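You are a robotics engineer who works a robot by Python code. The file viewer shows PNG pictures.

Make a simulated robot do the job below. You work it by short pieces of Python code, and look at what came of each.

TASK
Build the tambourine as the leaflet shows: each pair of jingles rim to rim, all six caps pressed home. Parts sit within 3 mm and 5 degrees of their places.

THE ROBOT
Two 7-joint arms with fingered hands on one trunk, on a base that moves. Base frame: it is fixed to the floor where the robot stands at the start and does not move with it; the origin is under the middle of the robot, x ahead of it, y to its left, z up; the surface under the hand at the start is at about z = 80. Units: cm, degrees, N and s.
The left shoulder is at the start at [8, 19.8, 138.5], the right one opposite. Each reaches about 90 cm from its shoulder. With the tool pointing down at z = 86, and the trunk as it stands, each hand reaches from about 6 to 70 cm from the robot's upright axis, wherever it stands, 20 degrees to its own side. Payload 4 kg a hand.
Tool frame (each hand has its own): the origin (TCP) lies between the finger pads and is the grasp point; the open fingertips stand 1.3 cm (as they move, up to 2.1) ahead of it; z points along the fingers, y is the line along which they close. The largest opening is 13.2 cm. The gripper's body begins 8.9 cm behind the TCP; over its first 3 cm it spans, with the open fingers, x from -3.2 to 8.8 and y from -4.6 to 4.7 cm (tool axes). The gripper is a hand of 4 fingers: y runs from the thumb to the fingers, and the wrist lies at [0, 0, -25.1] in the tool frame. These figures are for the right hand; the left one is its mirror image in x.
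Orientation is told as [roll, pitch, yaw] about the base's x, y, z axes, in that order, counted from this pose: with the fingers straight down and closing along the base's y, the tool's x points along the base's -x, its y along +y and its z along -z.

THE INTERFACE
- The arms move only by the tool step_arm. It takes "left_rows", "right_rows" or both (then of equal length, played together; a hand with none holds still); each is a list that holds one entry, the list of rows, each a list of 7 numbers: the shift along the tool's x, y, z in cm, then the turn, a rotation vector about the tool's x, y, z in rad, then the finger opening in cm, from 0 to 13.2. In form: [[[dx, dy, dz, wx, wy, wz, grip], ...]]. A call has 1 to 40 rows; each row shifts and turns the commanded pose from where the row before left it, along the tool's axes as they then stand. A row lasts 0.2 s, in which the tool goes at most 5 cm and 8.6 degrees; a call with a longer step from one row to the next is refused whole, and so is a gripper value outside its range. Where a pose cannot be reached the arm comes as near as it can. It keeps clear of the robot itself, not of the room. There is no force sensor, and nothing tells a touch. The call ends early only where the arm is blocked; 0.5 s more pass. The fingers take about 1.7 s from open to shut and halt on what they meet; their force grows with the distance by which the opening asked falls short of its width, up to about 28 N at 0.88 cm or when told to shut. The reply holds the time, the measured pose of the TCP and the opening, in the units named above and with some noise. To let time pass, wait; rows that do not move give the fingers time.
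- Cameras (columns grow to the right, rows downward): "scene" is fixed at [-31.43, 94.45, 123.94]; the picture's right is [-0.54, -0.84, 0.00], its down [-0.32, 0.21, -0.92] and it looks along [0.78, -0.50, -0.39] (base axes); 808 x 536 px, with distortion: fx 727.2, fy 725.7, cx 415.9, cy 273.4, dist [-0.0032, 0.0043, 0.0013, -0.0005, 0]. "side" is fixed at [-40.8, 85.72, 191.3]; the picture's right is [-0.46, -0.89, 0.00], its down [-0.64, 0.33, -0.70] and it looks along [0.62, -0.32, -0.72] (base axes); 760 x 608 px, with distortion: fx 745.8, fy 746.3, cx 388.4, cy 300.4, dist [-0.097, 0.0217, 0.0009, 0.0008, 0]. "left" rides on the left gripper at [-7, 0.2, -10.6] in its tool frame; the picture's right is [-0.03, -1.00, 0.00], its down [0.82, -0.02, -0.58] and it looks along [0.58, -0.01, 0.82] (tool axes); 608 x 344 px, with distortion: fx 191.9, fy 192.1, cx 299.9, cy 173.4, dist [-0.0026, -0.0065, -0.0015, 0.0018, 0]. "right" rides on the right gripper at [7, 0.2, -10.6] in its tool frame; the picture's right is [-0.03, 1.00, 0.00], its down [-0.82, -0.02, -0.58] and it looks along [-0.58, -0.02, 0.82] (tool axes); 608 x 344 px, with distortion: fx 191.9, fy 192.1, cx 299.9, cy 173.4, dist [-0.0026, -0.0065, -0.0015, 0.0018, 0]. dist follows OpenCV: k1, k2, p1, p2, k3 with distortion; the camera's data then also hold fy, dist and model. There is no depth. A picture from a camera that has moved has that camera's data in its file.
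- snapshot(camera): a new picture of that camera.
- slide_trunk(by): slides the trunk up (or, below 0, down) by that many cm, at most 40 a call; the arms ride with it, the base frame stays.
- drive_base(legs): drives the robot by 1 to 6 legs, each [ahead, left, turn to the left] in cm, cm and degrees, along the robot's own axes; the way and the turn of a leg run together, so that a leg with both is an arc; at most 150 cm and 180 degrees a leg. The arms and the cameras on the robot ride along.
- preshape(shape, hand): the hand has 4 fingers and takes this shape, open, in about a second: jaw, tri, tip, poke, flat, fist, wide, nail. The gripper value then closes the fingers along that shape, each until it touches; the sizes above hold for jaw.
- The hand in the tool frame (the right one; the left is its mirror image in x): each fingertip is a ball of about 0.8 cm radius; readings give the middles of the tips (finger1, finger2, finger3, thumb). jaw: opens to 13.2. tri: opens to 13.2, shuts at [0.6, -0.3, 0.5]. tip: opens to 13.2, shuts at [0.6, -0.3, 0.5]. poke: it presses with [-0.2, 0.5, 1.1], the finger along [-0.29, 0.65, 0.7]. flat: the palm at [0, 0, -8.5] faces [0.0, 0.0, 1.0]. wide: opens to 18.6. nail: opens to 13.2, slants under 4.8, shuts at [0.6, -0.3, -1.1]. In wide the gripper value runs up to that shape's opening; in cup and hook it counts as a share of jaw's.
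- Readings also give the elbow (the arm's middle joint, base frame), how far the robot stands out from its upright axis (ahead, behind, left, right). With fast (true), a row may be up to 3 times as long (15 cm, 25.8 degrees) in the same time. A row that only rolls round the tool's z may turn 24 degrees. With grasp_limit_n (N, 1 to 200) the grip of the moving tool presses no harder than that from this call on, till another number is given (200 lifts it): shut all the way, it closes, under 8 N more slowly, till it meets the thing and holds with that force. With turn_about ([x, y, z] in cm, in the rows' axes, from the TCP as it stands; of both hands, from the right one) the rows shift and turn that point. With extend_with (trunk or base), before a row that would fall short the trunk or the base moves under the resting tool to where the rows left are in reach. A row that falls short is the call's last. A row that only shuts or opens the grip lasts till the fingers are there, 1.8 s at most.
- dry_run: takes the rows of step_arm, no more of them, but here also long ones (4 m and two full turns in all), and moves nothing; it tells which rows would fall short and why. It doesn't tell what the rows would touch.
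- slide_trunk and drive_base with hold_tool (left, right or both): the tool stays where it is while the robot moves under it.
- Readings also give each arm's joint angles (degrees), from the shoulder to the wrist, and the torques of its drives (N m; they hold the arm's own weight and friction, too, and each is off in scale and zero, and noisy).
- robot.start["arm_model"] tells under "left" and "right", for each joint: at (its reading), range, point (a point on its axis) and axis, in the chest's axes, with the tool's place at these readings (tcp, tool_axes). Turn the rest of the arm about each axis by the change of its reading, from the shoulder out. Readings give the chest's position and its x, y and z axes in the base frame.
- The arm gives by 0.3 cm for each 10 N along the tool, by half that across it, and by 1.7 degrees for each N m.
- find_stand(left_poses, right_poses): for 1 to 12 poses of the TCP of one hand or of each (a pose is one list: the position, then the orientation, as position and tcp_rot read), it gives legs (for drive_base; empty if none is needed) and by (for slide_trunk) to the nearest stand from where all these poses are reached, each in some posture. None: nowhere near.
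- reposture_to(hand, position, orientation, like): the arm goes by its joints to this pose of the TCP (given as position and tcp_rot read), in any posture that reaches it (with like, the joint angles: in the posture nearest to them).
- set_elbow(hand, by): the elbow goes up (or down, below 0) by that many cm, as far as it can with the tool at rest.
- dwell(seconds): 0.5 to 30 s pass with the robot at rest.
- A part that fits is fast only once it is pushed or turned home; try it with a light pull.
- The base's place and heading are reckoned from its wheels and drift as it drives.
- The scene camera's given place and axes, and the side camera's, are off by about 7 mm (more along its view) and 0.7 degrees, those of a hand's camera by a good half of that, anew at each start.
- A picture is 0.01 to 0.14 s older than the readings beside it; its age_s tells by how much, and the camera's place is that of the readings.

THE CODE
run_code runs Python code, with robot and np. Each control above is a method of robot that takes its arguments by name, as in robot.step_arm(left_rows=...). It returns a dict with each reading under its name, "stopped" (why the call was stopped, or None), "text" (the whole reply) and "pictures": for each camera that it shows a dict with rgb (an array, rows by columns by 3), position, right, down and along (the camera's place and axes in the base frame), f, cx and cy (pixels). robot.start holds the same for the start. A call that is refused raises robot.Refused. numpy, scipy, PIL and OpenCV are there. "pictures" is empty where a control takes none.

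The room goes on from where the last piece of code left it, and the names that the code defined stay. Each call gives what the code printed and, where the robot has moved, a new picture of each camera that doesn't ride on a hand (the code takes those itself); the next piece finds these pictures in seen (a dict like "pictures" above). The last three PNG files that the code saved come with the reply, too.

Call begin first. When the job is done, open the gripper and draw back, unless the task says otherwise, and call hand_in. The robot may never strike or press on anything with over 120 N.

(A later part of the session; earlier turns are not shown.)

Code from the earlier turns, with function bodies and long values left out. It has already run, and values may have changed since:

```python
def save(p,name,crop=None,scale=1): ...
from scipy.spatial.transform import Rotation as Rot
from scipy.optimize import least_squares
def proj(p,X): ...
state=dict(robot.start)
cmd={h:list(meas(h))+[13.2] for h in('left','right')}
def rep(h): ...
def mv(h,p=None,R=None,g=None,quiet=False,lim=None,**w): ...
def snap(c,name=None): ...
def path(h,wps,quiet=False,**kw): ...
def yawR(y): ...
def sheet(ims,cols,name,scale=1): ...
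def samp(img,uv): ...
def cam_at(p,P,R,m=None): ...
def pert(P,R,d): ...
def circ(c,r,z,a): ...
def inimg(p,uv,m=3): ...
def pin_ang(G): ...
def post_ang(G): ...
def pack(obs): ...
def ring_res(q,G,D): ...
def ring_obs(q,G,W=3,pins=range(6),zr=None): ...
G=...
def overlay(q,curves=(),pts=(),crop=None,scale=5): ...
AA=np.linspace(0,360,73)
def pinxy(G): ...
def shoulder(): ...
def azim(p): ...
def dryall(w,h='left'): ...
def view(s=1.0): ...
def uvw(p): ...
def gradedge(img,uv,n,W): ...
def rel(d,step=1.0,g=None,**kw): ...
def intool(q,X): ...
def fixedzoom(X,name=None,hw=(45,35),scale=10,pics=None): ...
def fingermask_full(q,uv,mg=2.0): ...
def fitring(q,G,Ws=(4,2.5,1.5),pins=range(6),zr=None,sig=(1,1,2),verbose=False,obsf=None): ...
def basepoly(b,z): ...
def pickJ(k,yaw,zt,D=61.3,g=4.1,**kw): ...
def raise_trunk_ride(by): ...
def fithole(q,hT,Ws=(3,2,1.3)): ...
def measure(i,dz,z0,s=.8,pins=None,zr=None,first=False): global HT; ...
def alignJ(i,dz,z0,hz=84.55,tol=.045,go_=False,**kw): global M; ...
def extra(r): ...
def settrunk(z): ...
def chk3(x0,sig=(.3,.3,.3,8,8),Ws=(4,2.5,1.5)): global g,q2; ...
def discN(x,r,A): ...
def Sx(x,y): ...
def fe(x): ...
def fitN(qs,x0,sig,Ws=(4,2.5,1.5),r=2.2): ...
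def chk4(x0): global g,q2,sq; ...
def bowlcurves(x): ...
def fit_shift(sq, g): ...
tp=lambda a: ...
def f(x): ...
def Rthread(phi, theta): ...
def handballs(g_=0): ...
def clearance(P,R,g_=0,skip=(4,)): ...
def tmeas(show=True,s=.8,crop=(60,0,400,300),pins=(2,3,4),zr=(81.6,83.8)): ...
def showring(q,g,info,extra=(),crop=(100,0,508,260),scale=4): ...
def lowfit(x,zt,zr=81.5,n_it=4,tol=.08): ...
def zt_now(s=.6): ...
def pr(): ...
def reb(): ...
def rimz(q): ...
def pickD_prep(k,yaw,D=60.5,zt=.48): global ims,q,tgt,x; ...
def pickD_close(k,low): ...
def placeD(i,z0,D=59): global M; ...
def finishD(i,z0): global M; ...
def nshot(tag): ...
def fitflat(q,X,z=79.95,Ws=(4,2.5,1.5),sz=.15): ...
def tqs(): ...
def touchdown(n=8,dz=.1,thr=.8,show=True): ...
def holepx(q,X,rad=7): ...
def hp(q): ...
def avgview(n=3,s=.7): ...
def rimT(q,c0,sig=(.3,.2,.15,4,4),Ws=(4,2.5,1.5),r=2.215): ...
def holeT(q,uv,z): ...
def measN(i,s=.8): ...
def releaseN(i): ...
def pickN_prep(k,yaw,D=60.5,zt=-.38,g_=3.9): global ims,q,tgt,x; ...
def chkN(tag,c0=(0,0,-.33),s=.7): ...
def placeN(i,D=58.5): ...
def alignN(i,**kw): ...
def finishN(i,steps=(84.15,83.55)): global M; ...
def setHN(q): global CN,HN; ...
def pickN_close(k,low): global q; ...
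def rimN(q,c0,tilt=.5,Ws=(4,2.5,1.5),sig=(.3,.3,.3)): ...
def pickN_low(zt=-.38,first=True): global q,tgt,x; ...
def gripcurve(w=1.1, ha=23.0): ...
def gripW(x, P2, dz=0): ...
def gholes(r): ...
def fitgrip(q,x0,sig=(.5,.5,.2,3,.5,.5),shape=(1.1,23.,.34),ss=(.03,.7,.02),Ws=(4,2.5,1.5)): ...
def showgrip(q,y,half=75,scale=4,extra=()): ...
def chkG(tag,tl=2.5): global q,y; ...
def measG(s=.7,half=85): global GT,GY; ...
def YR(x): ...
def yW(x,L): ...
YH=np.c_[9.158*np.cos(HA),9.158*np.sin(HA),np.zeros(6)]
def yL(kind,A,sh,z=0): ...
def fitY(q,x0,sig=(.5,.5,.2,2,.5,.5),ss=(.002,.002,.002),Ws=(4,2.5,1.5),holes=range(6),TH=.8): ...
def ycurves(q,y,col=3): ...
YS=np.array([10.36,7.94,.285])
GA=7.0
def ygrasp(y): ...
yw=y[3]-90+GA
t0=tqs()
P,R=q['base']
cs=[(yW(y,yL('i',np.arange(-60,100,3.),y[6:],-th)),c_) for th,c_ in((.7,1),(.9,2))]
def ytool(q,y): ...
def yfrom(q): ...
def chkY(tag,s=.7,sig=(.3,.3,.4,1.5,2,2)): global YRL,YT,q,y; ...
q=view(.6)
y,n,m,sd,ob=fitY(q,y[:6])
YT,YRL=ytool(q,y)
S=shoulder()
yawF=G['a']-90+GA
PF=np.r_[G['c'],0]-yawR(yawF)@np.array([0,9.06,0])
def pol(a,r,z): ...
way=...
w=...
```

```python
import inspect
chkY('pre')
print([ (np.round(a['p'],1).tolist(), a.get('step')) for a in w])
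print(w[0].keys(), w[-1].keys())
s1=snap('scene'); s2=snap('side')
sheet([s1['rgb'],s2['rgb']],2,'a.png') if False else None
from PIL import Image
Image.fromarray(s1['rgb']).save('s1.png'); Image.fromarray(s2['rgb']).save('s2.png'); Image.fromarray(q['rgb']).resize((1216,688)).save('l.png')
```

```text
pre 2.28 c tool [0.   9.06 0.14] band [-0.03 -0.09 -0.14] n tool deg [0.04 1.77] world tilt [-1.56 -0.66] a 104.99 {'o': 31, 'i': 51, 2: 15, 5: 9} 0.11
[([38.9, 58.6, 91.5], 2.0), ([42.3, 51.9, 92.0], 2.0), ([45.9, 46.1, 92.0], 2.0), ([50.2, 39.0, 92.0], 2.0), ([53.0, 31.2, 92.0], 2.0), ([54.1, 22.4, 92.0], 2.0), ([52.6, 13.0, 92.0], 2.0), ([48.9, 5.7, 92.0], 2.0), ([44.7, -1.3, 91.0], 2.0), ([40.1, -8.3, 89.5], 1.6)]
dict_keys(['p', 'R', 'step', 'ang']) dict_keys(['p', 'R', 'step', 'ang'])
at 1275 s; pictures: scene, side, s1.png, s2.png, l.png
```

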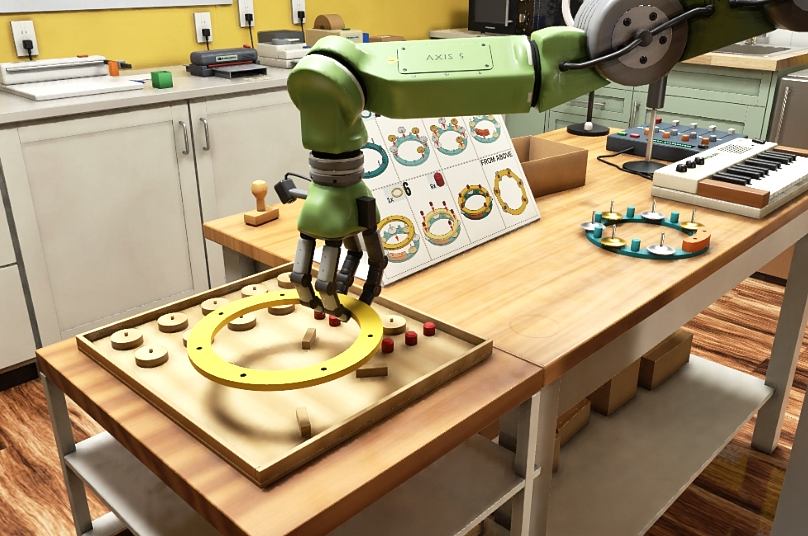

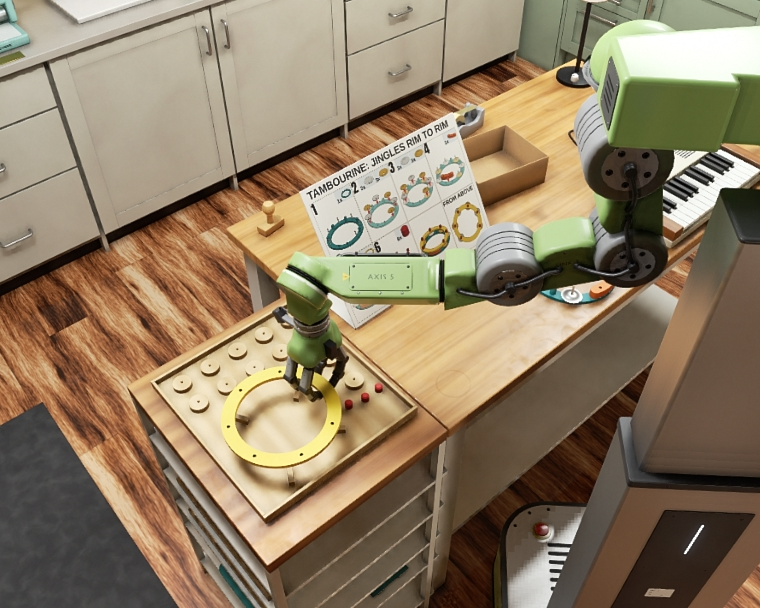

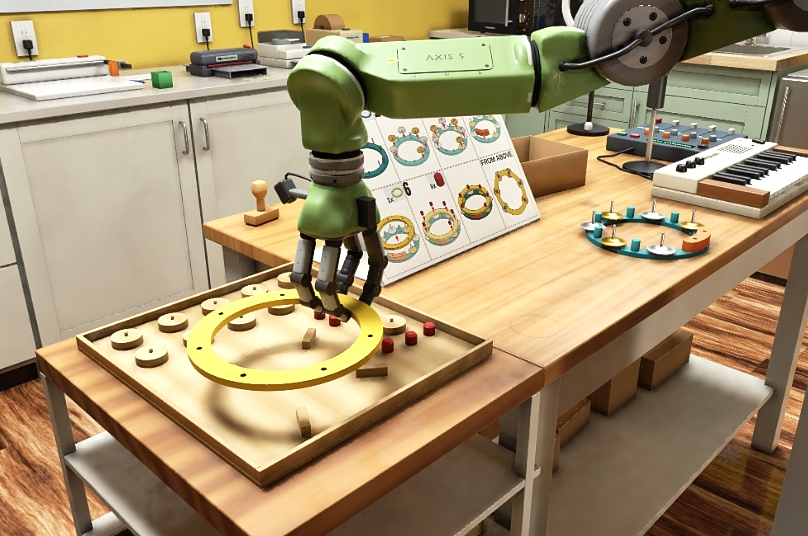

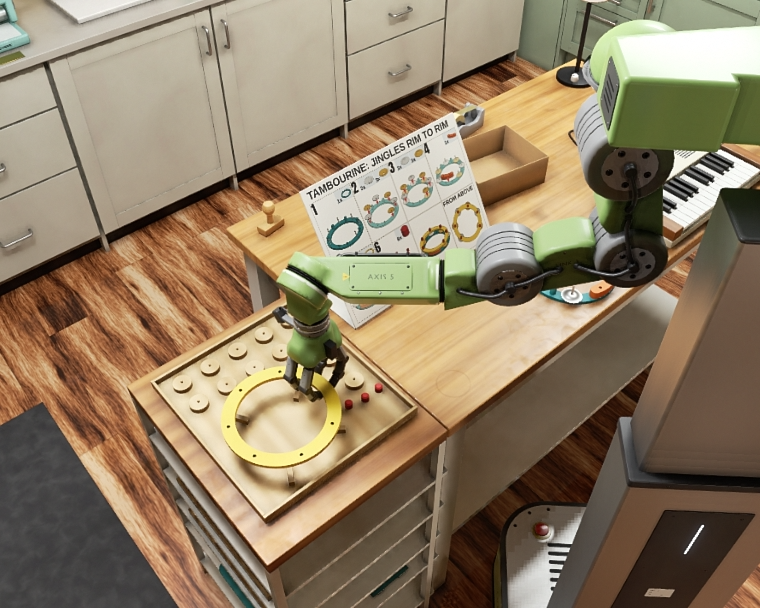

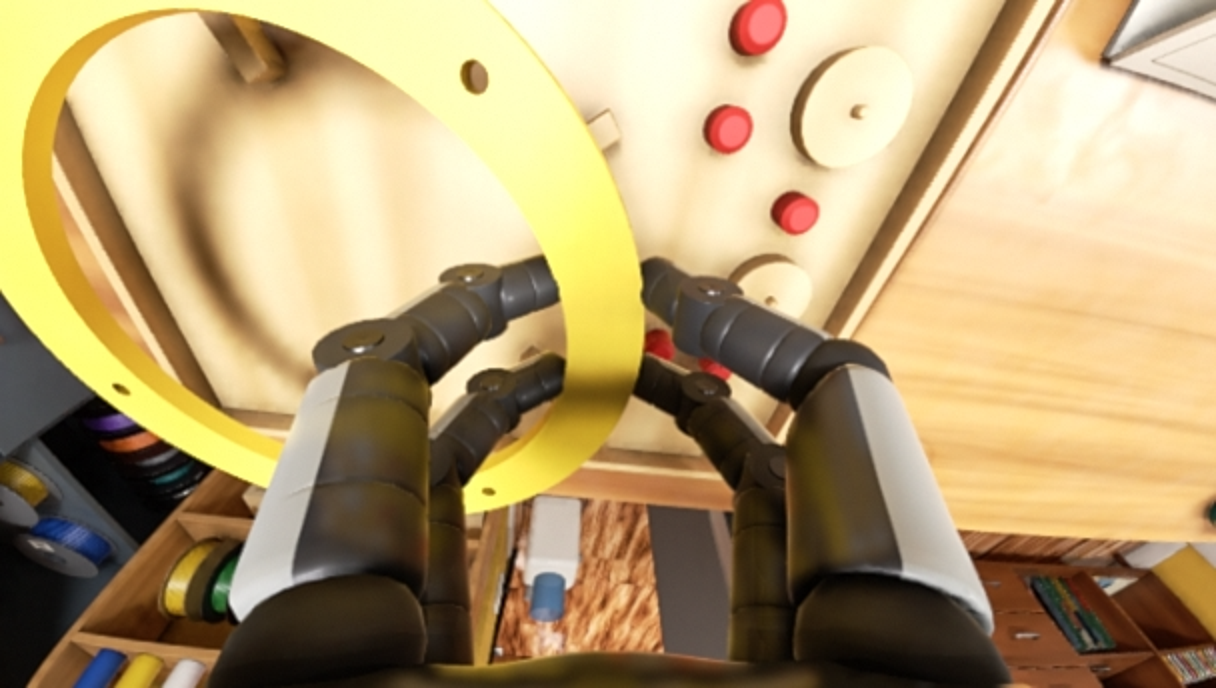

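```python
S=shoulder() if callable(shoulder) else S
print(S)
way=[(59.5,42,92,22),(50,38.5,94,32),(40,37,95,40),(27,36.6,95,40),(14,36.5,95,36),(0,36.5,95,22),(-15,36.3,95,6),(-28,35.5,94,-14),(-41,36,92,-38)]
w=[dict(p=pol(a,r,z),R=yawR(yw),step=2.0,ang=w[0]['ang']) for a,r,z,yw in way]+[dict(p=np.r_[PF[:2],89.5],R=yawR(yawF),step=1.6,ang=w[-1]['ang'])]
print(w[0]['ang'],w[-1]['ang'])
for a in w:
    c=a['p']+a['R']@YT; X=c+10.36*np.stack([np.cos(AA),np.sin(AA),0*AA],1) if np.max(AA)<7 else c+10.36*np.stack([np.cos(np.radians(AA)),np.sin(np.radians(AA)),0*AA],1)
    uv=np.array([uvw(x) for x in X]); m=(63+.5*(c[2]-1-80))-uv[:,0]; inside=(uv[:,1]>-9)&(uv[:,1]<33)
    print(a['p'].round(1),c.round(1),'margin',m[inside].min().round(1) if inside.any() else None,'minv',uv[:,1].min().round(1))
print(dryall(w))
```

```text
[17.58 22.36]
4 4
[38.9 58.6 92. ] [35.5 67.  91.9] margin None minv 45.9
[42.3 51.9 94. ] [37.5 59.5 93.9] margin None minv 38.2
[45.9 46.1 95. ] [40.1 53.1 94.9] margin 12.8 minv 31.4
[50.2 39.  95. ] [44.4 45.9 94.9] margin 5.4 minv 23.4
[53.  31.2 95. ] [47.7 38.5 94.9] margin 4.0 minv 15.4
[54.1 22.4 95. ] [50.7 30.8 94.9] margin 2.9 minv 7.1
[52.6 13.  95. ] [51.7 22.  94.9] margin 4.1 minv -1.6
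[48.9  5.7 94. ] [51.1 14.5 93.9] margin 6.0 minv -8.8
[44.7 -1.3 92. ] [50.3  5.9 91.9] margin 7.8 minv -16.9
[40.1 -8.3 89.5] [48.1 -4.1 89.4] margin 13.7 minv -26.1
every row is in reach
left fingertips at the last pose, as now bent (base frame): [[42.5, -9.0, 89.0], [40.8, -5.8, 89.0], [37.8, -7.3, 89.0], [39.5, -10.6, 89.1]]
at 1275 s; pictures: scene, side
```

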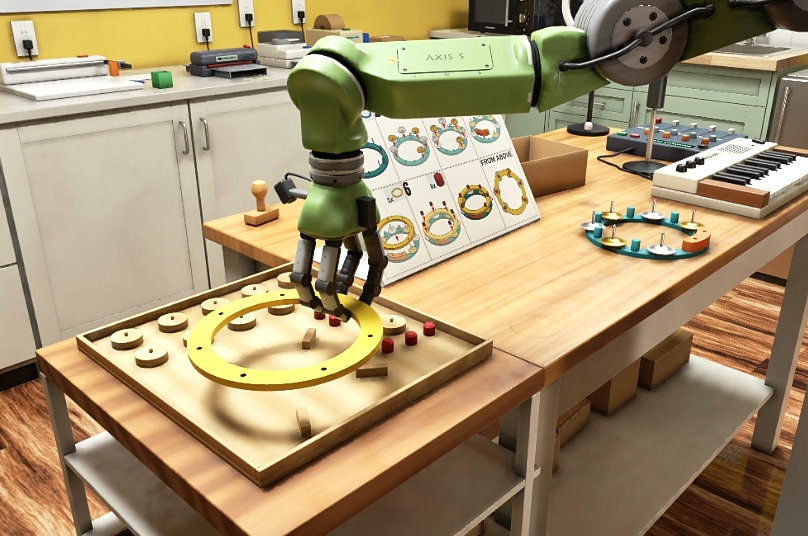

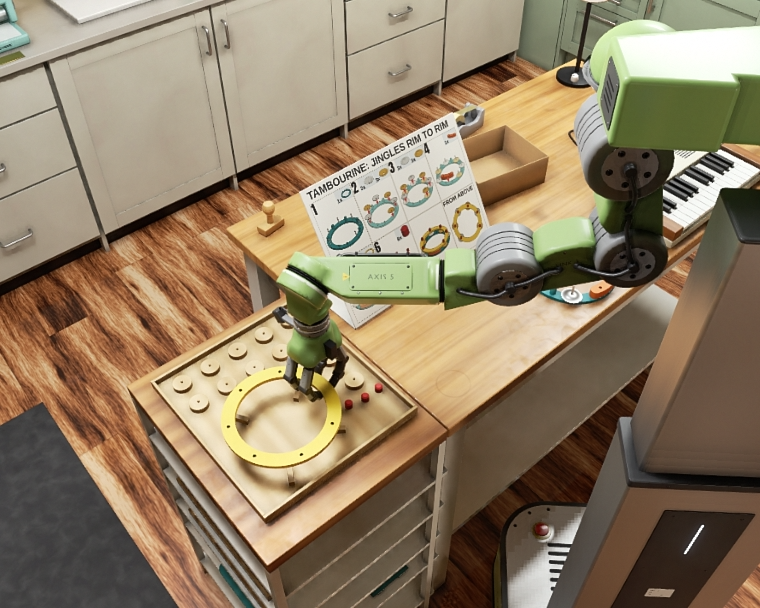

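```python
path('left',w[:4],quiet=True); chkY('w4'); save(q,'l.png',scale=2)
```

```text
w4 2.28 c tool [0.01 9.05 0.17] band [-0.05 -0.09 -0.16] n tool deg [0.04 2.03] world tilt [-1.44 -1.12] a 123.34 {'o': 30, 'i': 56, 2: 12, 5: 9} 0.11
at 1280 s; pictures: scene, side, l.png
```

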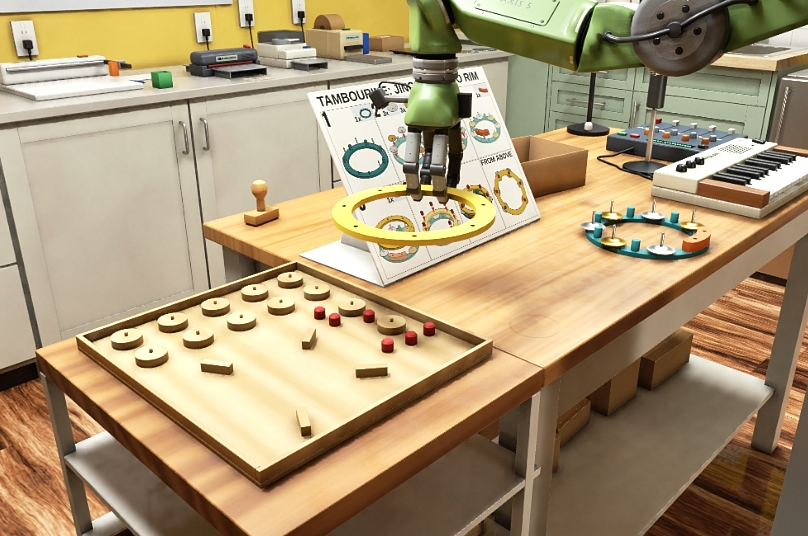

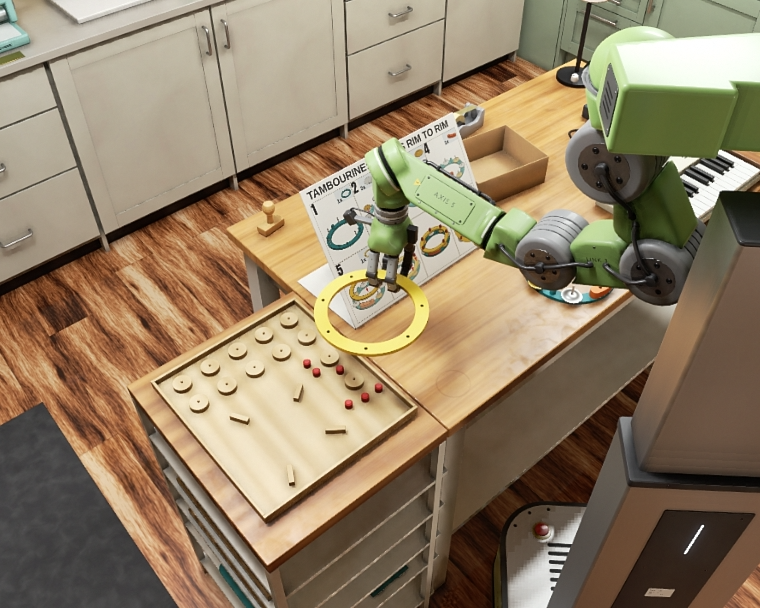

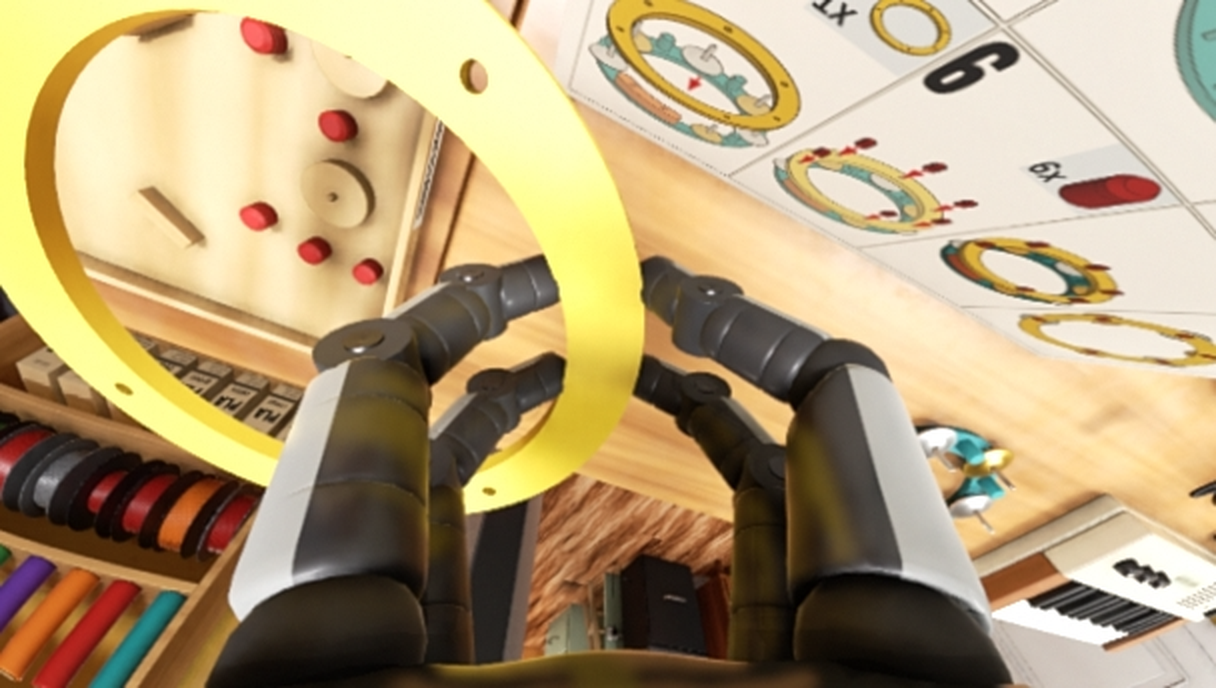

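```python
path('left',w[4:8],quiet=True); chkY('w8'); path('left',w[8:],quiet=True); chkY('end'); rep('left'); save(q,'l.png',scale=2)
```

```text
w8 2.22 c tool [-0.    9.03  0.16] band [-0.07 -0.12 -0.16] n tool deg [0.1  2.01] world tilt [-1.96  0.64] a 69.47 {'o': 32, 'i': 52, 2: 15, 5: 7} 0.06
end 2.22 c tool [-0.01  9.02  0.17] band [-0.08 -0.12 -0.15] n tool deg [0.07 1.99] world tilt [-1.04  1.61] a 20.73 {'o': 33, 'i': 53, 2: 9, 5: 7} 0.1
left t 1289.3 p [40.03 -8.26 89.51] rpy [0.1, -0.1, -62.7] err [-0.04  0.    0.01] rot [-0.04 -0.13  0.32] grip 2.22 q [-22.7, -26.6, 74.3, 48.6, 39.9, -118.2, 120.9]
at 1289 s; pictures: scene, side, l.png
```

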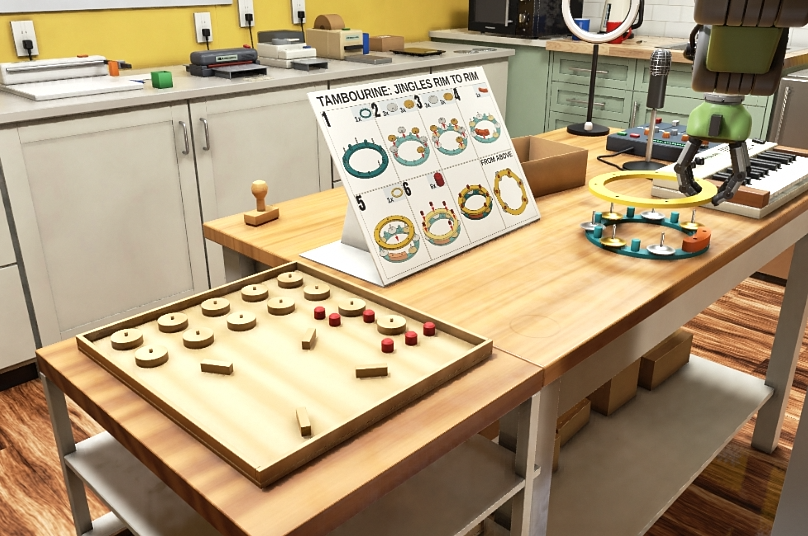

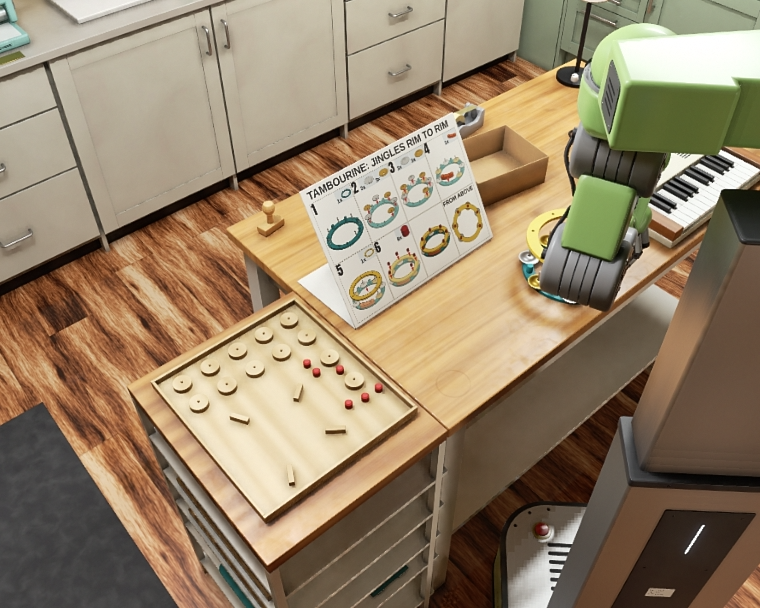

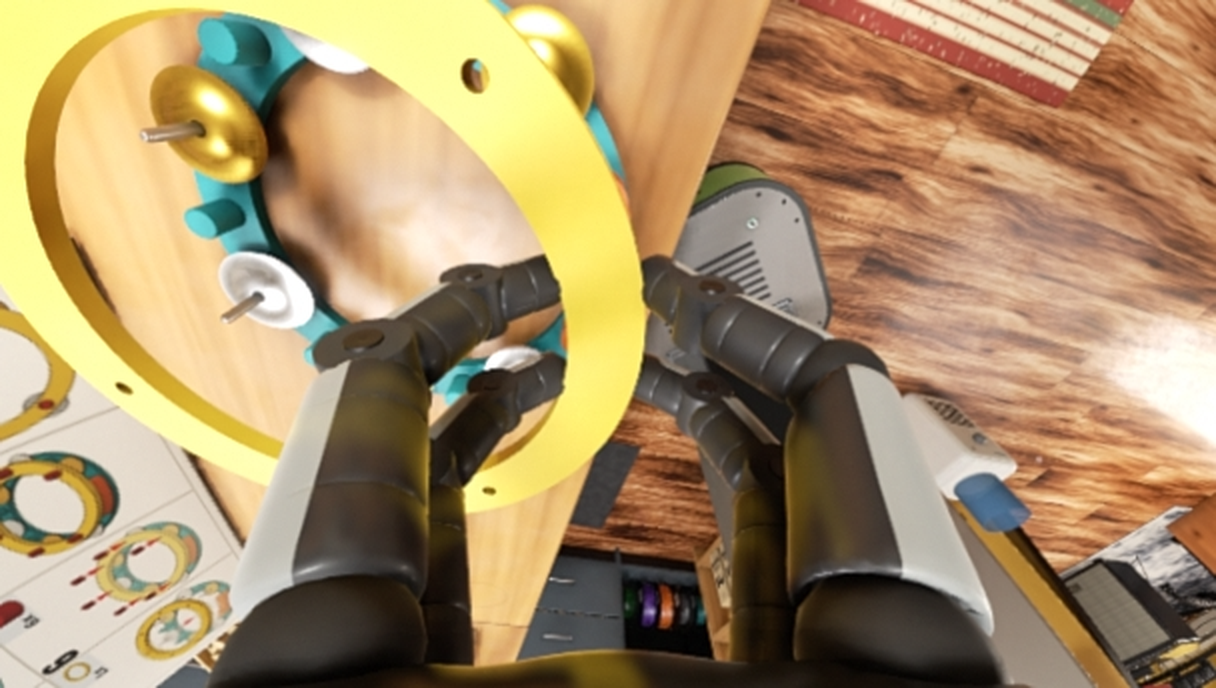

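```python
def ypose(c,a,tilt=(0,0)):
    R=YR(np.r_[0,0,0,a,tilt])@YRL.T; return np.array(c,float)-R@YT,R
def ymask(q,y,uv,mg=2.5):
    ok=np.ones(len(uv),bool)
    for du in [(0,0),(mg,0),(-mg,0),(0,mg),(0,-mg)]:
        d=np.stack([(uv[:,0]+du[0]-q['cx'])/q['f'],(uv[:,1]+du[1]-q['cy'])/q['f'],np.ones(len(uv))],1)@np.array([q['right'],q['down'],q['along']])
        o=(q['position']-y[:3])@YR(y); d=d@YR(y); rr=[]
        for z in(0,-.8):
            t=(z-o[2])/d[:,2]; X=o+t[:,None]*d; rr.append(np.hypot(X[:,0],X[:,1]))
        rr=np.array(rr); ok&=~((rr.max(0)>7.9)&(rr.min(0)<10.4))
    return ok
def obsY(q,g,W,pins=range(6),zr=None):
    ob=ring_obs(q,g,W,pins=pins,zr=zr); ok=ymask(q,yfrom(q),np.array([o[3] for o in ob])); return [o for o,k in zip(ob,ok) if k]
P,R=ypose([G['c'][0],G['c'][1],86.6],G['a']); print(P,Rot.from_matrix(R@yawR(yawF).T).as_rotvec()*57.3)
path('left',[dict(p=P+[0,0,2.5],R=R,step=.8,ang=1),dict(p=P,step=.6)],quiet=True)
chkY('lv'); q=avgview(3)
q2,g,info=fitring(q,G,zr=(82.3,83.9),obsf=obsY,verbose=True); y2=yfrom(q2); print('yellow',y2,'teal',g['c'],g['a'])
save(showring(q2,g,info,extra=ycurves(q2,y2),crop=(0,0,400,280),scale=4.5),'l.png')
```

```text
[40.06 -8.17 86.46] [ 0.96 -1.75 -0.43]
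lv 2.17 c tool [-0.01  8.98  0.  ] band [-0.07 -0.17 -0.13] n tool deg [-0.07  0.85] world tilt [ 0.67 -0.98] a 20.29 {'o': 33, 'i': 50, 2: 13, 5: 7} 0.07
ring [-0.04  0.01  0.02  0.1   0.04 -0.06] sd [0.04 0.03 0.12 0.04 0.07 0.07] {'Riw': 8, 'pin': 9, 'Roo': 7} 0.067
yellow [48.05 -3.94 86.7  20.28  0.71 -1.04] teal [48.1  -4.14] 20.00488748917582
Traceback (most recent call last):
  File "code164", line 18, in <module>
    save(showring(q2,g,info,extra=ycurves(q2,y2),crop=(0,0,400,280),scale=4.5),'l.png')
                                  ~~~~~~~^^^^^^^
  File "code154", line 32, in ycurves
    X=yW(y,yL(kind,np.arange(0,361,3.),y[6:])); ok=((X-q['position'])@q['along'])>3
           ~~^^^^^^^^^^^^^^^^^^^^^^^^^^^^^^^^
  File "code154", line 6, in yL
    if kind in('o','i'): r=sh[0] if kind=='o' else sh[1]; return np.c_[r*np.cos(t),r*np.sin(t),np.zeros(len(t))+z]
                           ~~^^^
IndexError: index 0 is out of bounds for axis 0 with size 0
at 1293 s; pictures: scene, side
```

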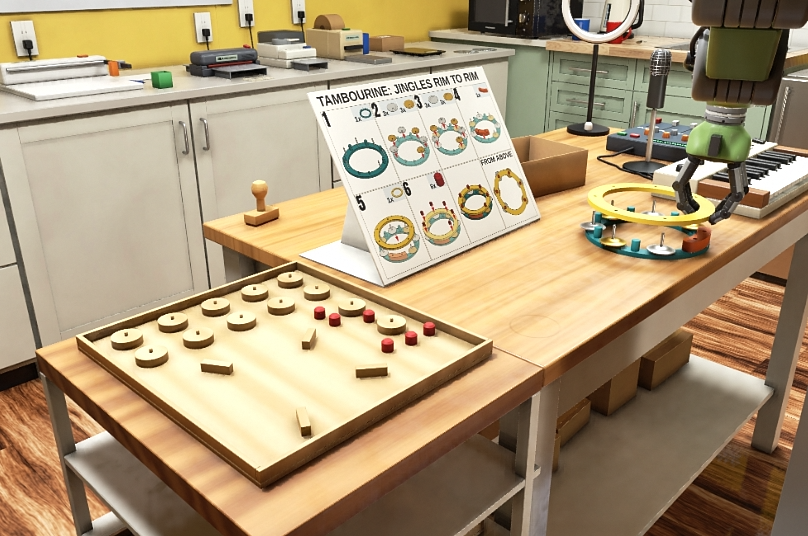

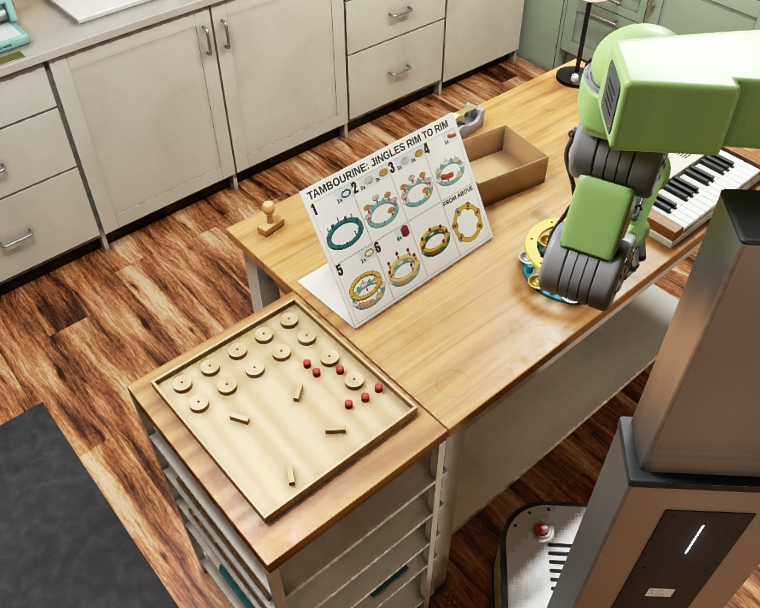

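```python
y2=np.r_[yfrom(q2),YS]
save(showring(q2,g,info,extra=ycurves(q2,y2),crop=(0,0,400,280),scale=4.5),'l.png')
print(state['left_fingertips'],state['left_grip_width'])
for k in range(3):
    chkY('again',s=1.0); print(np.array(state['left_fingertips']).round(2).tolist(),y[6:])
save(q,'l2.png',scale=2)
```

```text
[[-1.7, 1.75, 0.33], [1.84, 1.77, 0.36], [1.8, -1.71, 0.46], [-1.94, -1.72, 0.45]] 2.17
again 2.17 c tool [-0.01  8.98  0.  ] band [-0.07 -0.17 -0.13] n tool deg [-0.05  0.83] world tilt [ 0.67 -1.  ] a 20.3 {'o': 32, 'i': 52, 2: 14, 5: 7} 0.07
[[-1.7, 1.75, 0.33], [1.84, 1.77, 0.36], [1.8, -1.71, 0.46], [-1.94, -1.72, 0.45]] [10.36  7.94  0.28]
again 2.17 c tool [-0.01  8.98  0.  ] band [-0.07 -0.17 -0.13] n tool deg [-0.07  0.85] world tilt [ 0.68 -0.98] a 20.3 {'o': 32, 'i': 54, 2: 14, 5: 8} 0.08
[[-1.7, 1.75, 0.33], [1.84, 1.77, 0.36], [1.8, -1.71, 0.46], [-1.94, -1.72, 0.45]] [10.36  7.94  0.28]
again 2.21 c tool [-0.03  8.98  0.02] band [-0.06 -0.17 -0.14] n tool deg [-0.06  0.97] world tilt [ 0.61 -0.88] a 20.12 {'o': 33, 'i': 48, 2: 11, 5: 10} 0.08
[[-1.7, 1.75, 0.33], [1.84, 1.77, 0.36], [1.8, -1.71, 0.46], [-1.77, -1.69, 0.51]] [10.36  7.94  0.29]
at 1296 s; pictures: scene, side, l.png, l2.png
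```

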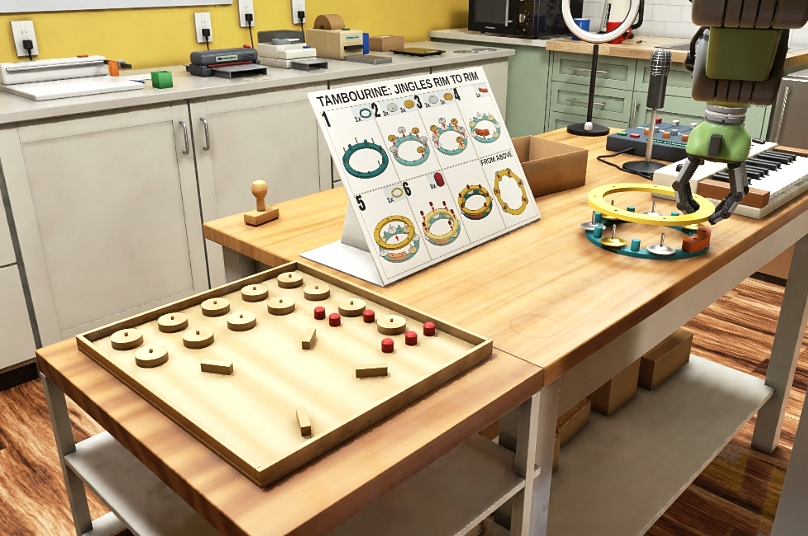

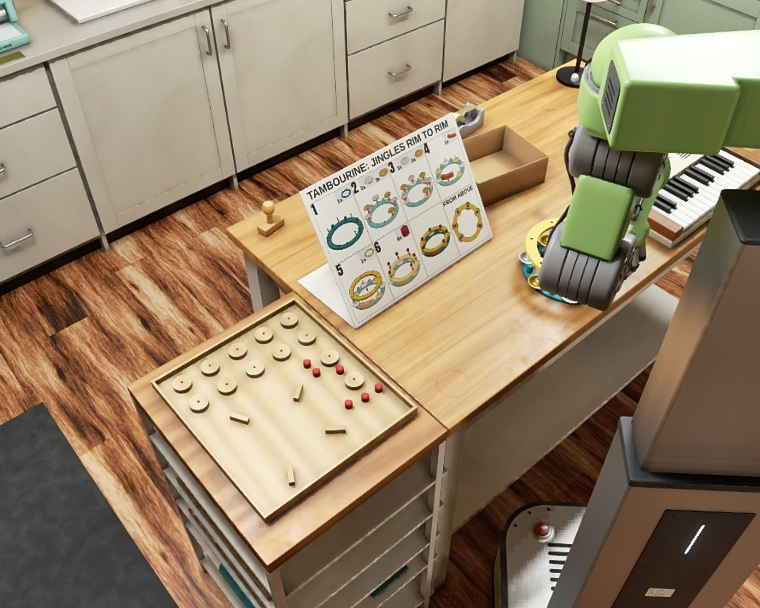

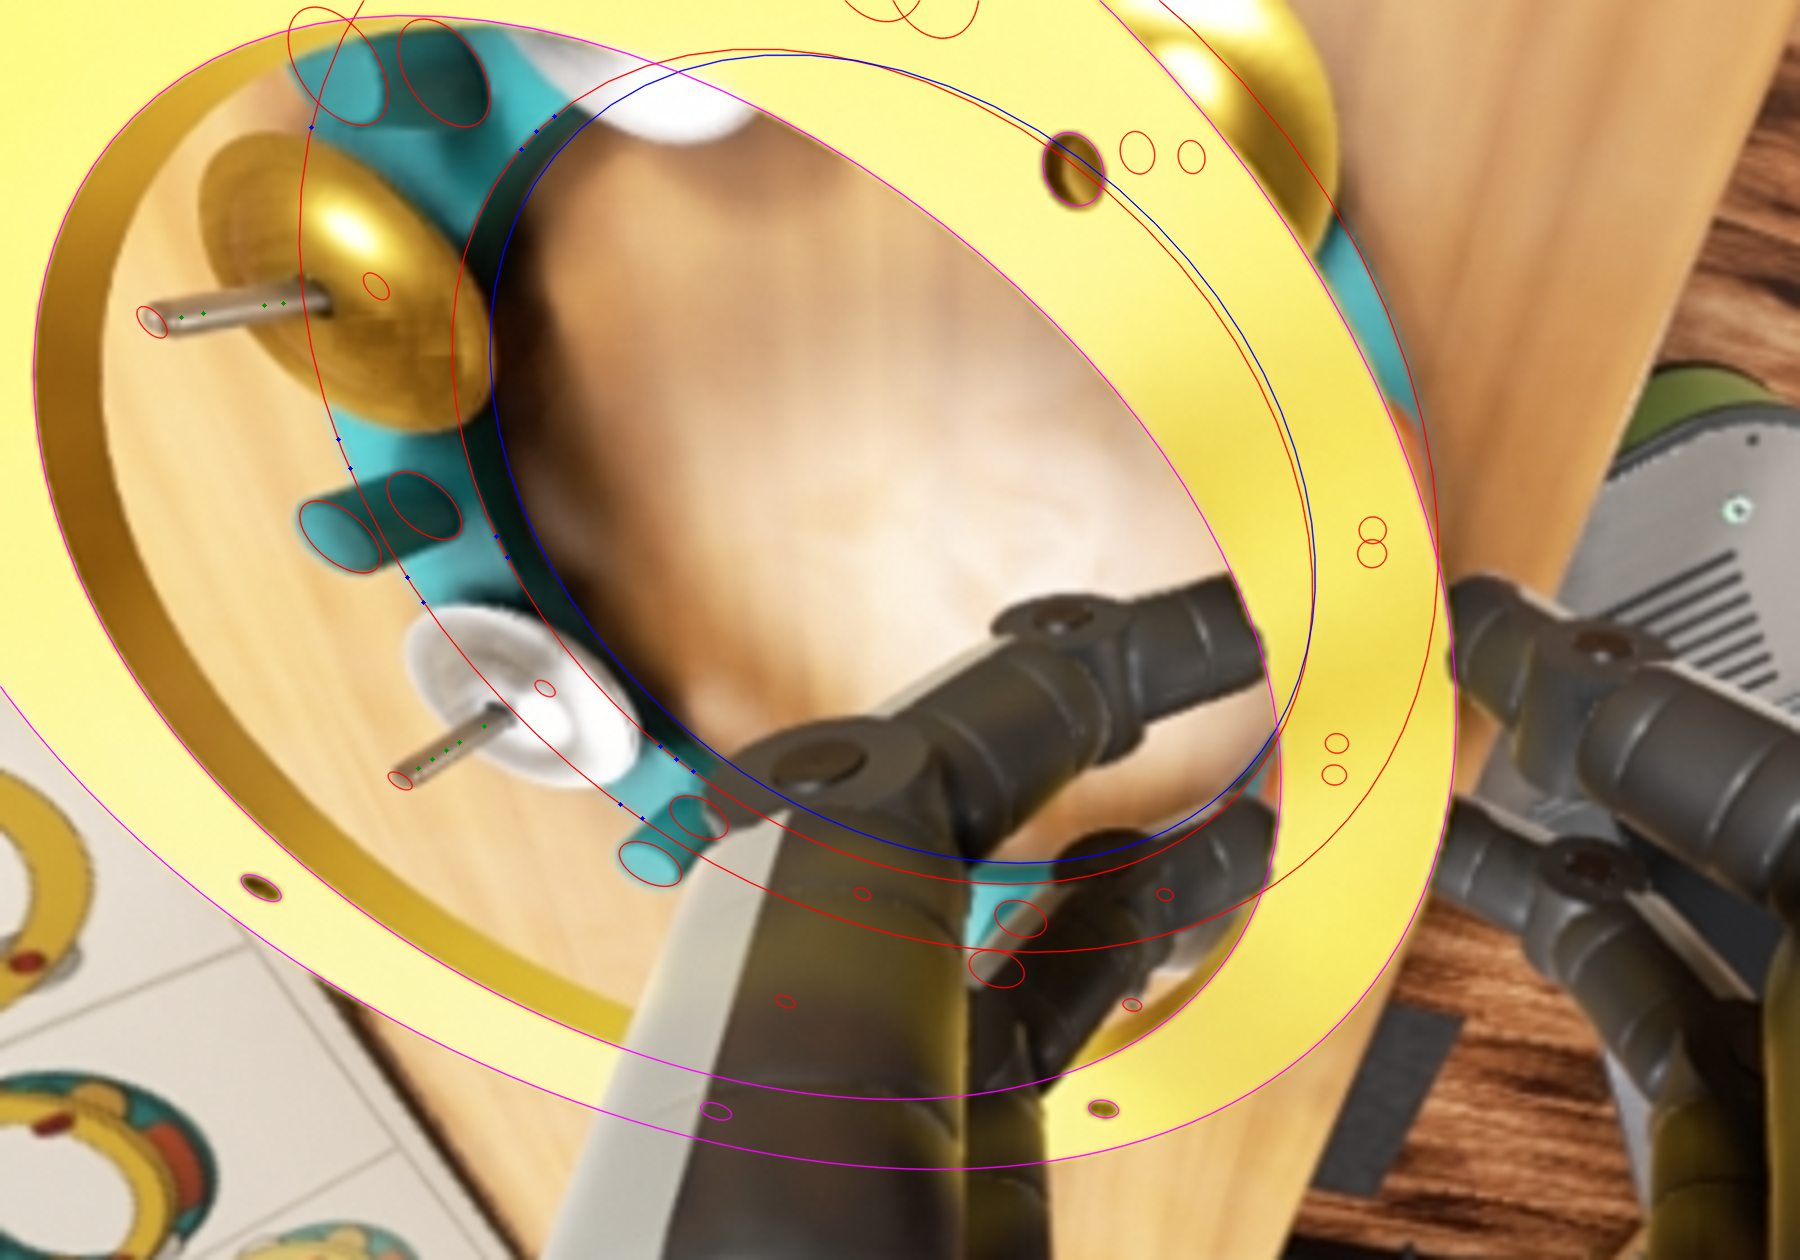

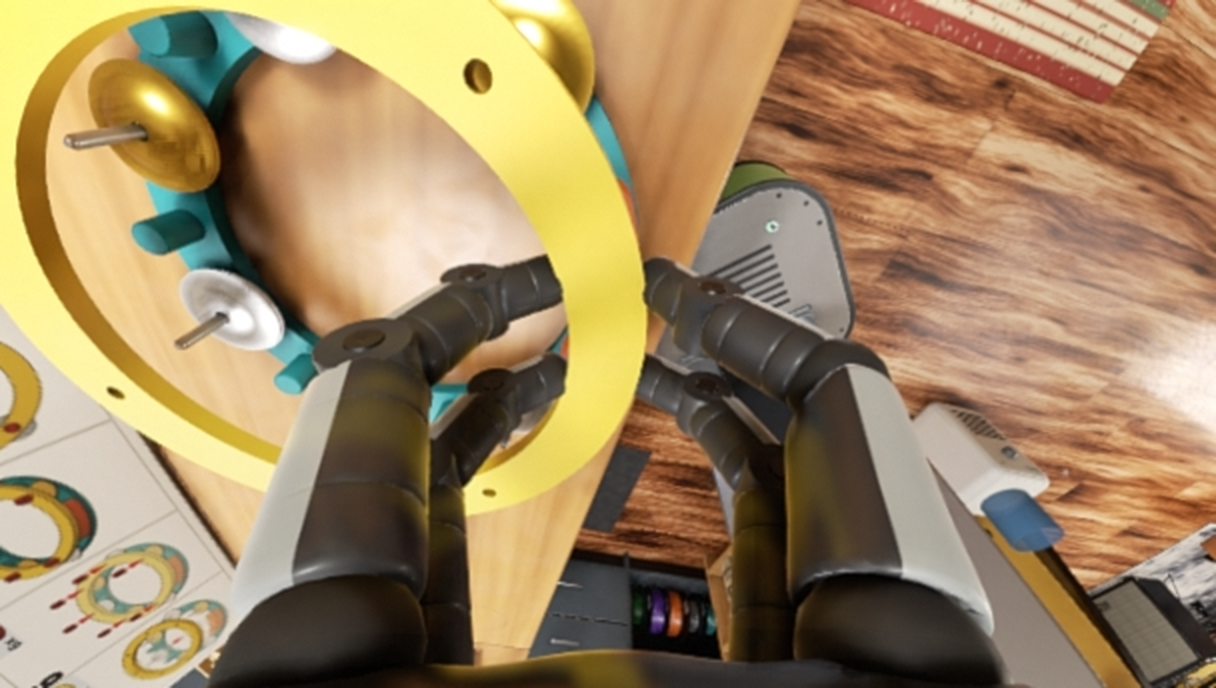

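```python
PR=0.68; PZ=82.45
def tcurve(g,kind,A,dr=0,dz=0):
    if kind=='Ro': return circ(g['c'],g['Ro']+dr,g['z']+dz,A+g['a'])
    if kind=='Ri': return circ(g['c'],g['Ri']-dr,g['z']+dz,A+g['a'])
    xy=circ(g['c'],g['Rp'],0,post_ang(g))[kind,:2]; return circ(xy,g.get('pr',PR)+dr,g.get('pz',PZ)+dz,A)
def fitT(q,y,G0=None,Ws=(3,2,1.5),sig=(.5,.5,1,.06,.1,.1,.03,.03)):
    G0=G0 or G; P,R=q['base']; x=np.zeros(8); img=q['rgb'].astype(float); teal=(img[...,1]+img[...,2])/2-img[...,0]
    def mk(x):
        g=dict(G0); g['c']=G0['c']+x[:2]; g['a']=G0['a']+x[2]; g['pr']=PR+x[6]; g['pz']=PZ+x[7]
        P2,R2=pert(P,R,np.r_[0,0,x[3],x[4],x[5],0]); q2=cam_at(q,P2,R2); q2['base']=(P2,R2); return q2,g
    for W in Ws:
        q2,g=mk(x); ob=[]
        for kind in ['Ro','Ri']+list(range(len(post_ang(g)))):
            A=np.arange(0,360,2.) if kind in('Ro','Ri') else np.arange(0,360,20.)
            X=tcurve(g,kind,A); vis=((X-q2['position'])@q2['along'])>3; uv=proj(q2,X); T_=proj(q2,tcurve(g,kind,A+.3))-uv; T_/=np.linalg.norm(T_,axis=1,keepdims=True); n=np.stack([T_[:,1],-T_[:,0]],1)
            n*=np.sign(((proj(q2,tcurve(g,kind,A,.05))-uv)*n).sum(1))[:,None]; vis&=inimg(q2,uv,6); uv=np.where(vis[:,None],uv,100.)
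            off,ok,b=gradedge(img,uv,n,W); e=uv+off[:,None]*n; wall=((proj(q2,tcurve(g,kind,A,0,-.8))-uv)*n).sum(1)
            ok&=vis&fingermask_full(q2,uv)&ymask(q,y,uv)&(samp(teal,e-2*n)>35)&(samp(img,e-2*n)[:,1]>100)
            out=samp(img,e+2*n); ot=samp(teal,e+2*n)
            ok&=((wall<-.2)&(ot<0))|((wall>2.2)&(out[:,1]<.75*samp(img,e-2*n)[:,1]))
            if kind in('Ro','Ri'): ok&=np.min(abs((A[:,None]+g['a']-pin_ang(g)[None]+180)%360-180),1)>10
            if ok.any(): ob.append((kind,A[ok],e[ok],n[ok]))
        po=[o for o in ring_obs(q2,g,W,zr=(82.3,83.9)) if o[0]=='pin']
        if po:
            uvp=np.array([o[3] for o in po]); kk=ymask(q,y,uvp,4)&fingermask_full(q2,uvp); po=[o for o,k_ in zip(po,kk) if k_]
        D=pack(po)
        def res(v):
            q3,g3=mk(v); return np.r_[np.concatenate([((proj(q3,tcurve(g3,k_,A))-e)*n).sum(1) for k_,A,e,n in ob]),ring_res(q3,g3,D)]
        def f(v): a=res(v)/.25; return np.r_[np.sign(a)*np.sqrt(np.log1p(a*a)),v/np.array(sig)]
        s=least_squares(f,x); x=s.x
    q2,g=mk(x); info=dict(x=x,sd=np.sqrt(np.diag(np.linalg.inv(s.jac.T@s.jac))),n={**{k_:len(A) for k_,A,e,n in ob},'pin':len(po)},mad=float(np.median(abs(res(x)))),D={**D,**{str(k_):[A,A,e,n] for k_,A,e,n in ob}})
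    return q2,g,info
def both(tag='',s=.7,n=2):
    global q,y,YT,YRL,q2,g,info,y2
    q=avgview(n,s); y,nn,m,sd,ob=fitY(q,yfrom(q),sig=(.3,.3,.4,1.5,2,2),Ws=(6,4,2.5,1.5)); YT,YRL=ytool(q,y)
    q2,g,info=fitT(q,y); y2=np.r_[yfrom(q2),YS]
    H=yW(y2,YH-[0,0,.8])[::-1] if False else yW(y2,YH-[0,0,.8]); pp=pinxy(g); err=np.array([H[np.argmin(np.linalg.norm(H[:,:2]-p_,axis=1))] for p_ in pp]); dz=err[:,2]; err=err[:,:2]-pp
    print(tag,'grip',state['left_grip_width'],'YT',YT,'| dc',(y2[:2]-g['c']).round(3),'da',round(y2[3]-g['a'],2),'tilt',y2[4:6],'ztop',y2[2].round(2),'| teal',g['c'],round(g['a'],2),info['x'][3:],info['n'],round(info['mad'],2))
    print('   hole-pin',np.linalg.norm(err,axis=1).round(2),'bottom z',dz.round(2),'tq',tqs())
    return err
def corrY(z=None,gain=1.0,tilt=(0,0)):
    Rt=YR(np.r_[0,0,0,g['a'],tilt]); dR=Rot.from_rotvec(Rot.from_matrix(Rt@YR(y2).T).as_rotvec()*gain).as_matrix()
    ct=np.r_[y2[:2]+gain*(g['c']-y2[:2]),y2[2] if z is None else z]
    P,R=q2['base']; P1=ct+dR@(P-y2[:3]); return cmd['left'][0]+(P1-P),dR@cmd['left'][1]
def showboth(name='l.png',crop=(0,0,400,280),scale=4.5): save(showring(q2,g,info,extra=ycurves(q2,y2),crop=crop,scale=scale),name)
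both('a'); print(info['sd'])
P,R=corrY(85.9); path('left',[dict(p=P,R=R,step=.3,ang=.5)],quiet=True); both('b')
P,R=corrY(85.6); path('left',[dict(p=P,R=R,step=.2,ang=.5)],quiet=True); both('c'); showboth()
```

```text
a grip 2.21 YT [-0.02  8.99  0.02] | dc [-0.03  0.18] da 0.18 tilt [ 0.71 -0.94] ztop 86.67 | teal [48.09 -4.13] 19.93 [ 0.08  0.1  -0.07 -0.04  0.06] {'Ro': 9, 'Ri': 18, 1: 10, 2: 10, 3: 5, 'pin': 9} 0.06
   hole-pin [0.17 0.19 0.21 0.22 0.21 0.18] bottom z [85.82 85.97 86.06 86.01 85.87 85.73] tq [ 9.81 13.81  5.71]
[0.02 0.02 0.09 0.03 0.08 0.07 0.01 0.01]
b grip 2.21 YT [-0.01  8.99  0.04] | dc [ 0.04 -0.07] da -0.26 tilt [-0.34  0.11] ztop 85.85 | teal [48.  -4.1] 19.99 [-0.01 -0.03 -0.09 -0.01  0.04] {'Ro': 8, 'Ri': 14, 1: 8, 2: 3, 3: 3, 'pin': 10} 0.07
   hole-pin [0.08 0.11 0.12 0.12 0.1  0.06] bottom z [85.04 85.   85.   85.04 85.09 85.11] tq [10.05 13.82  5.62]
c grip 2.21 YT [-0.01  8.99  0.04] | dc [-0.01  0.01] da 0.26 tilt [ 0.11 -0.03] ztop 85.54 | teal [48.09 -4.17] 19.98 [ 0.1   0.05 -0.13 -0.01  0.02] {'Ro': 9, 'Ri': 6, 1: 8, 3: 1, 'pin': 8} 0.04
   hole-pin [0.03 0.05 0.06 0.06 0.05 0.04] bottom z [84.75 84.76 84.76 84.75 84.73 84.73] tq [ 9.94 13.88  5.76]
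at 1300 s; pictures: scene, side, l.png
```

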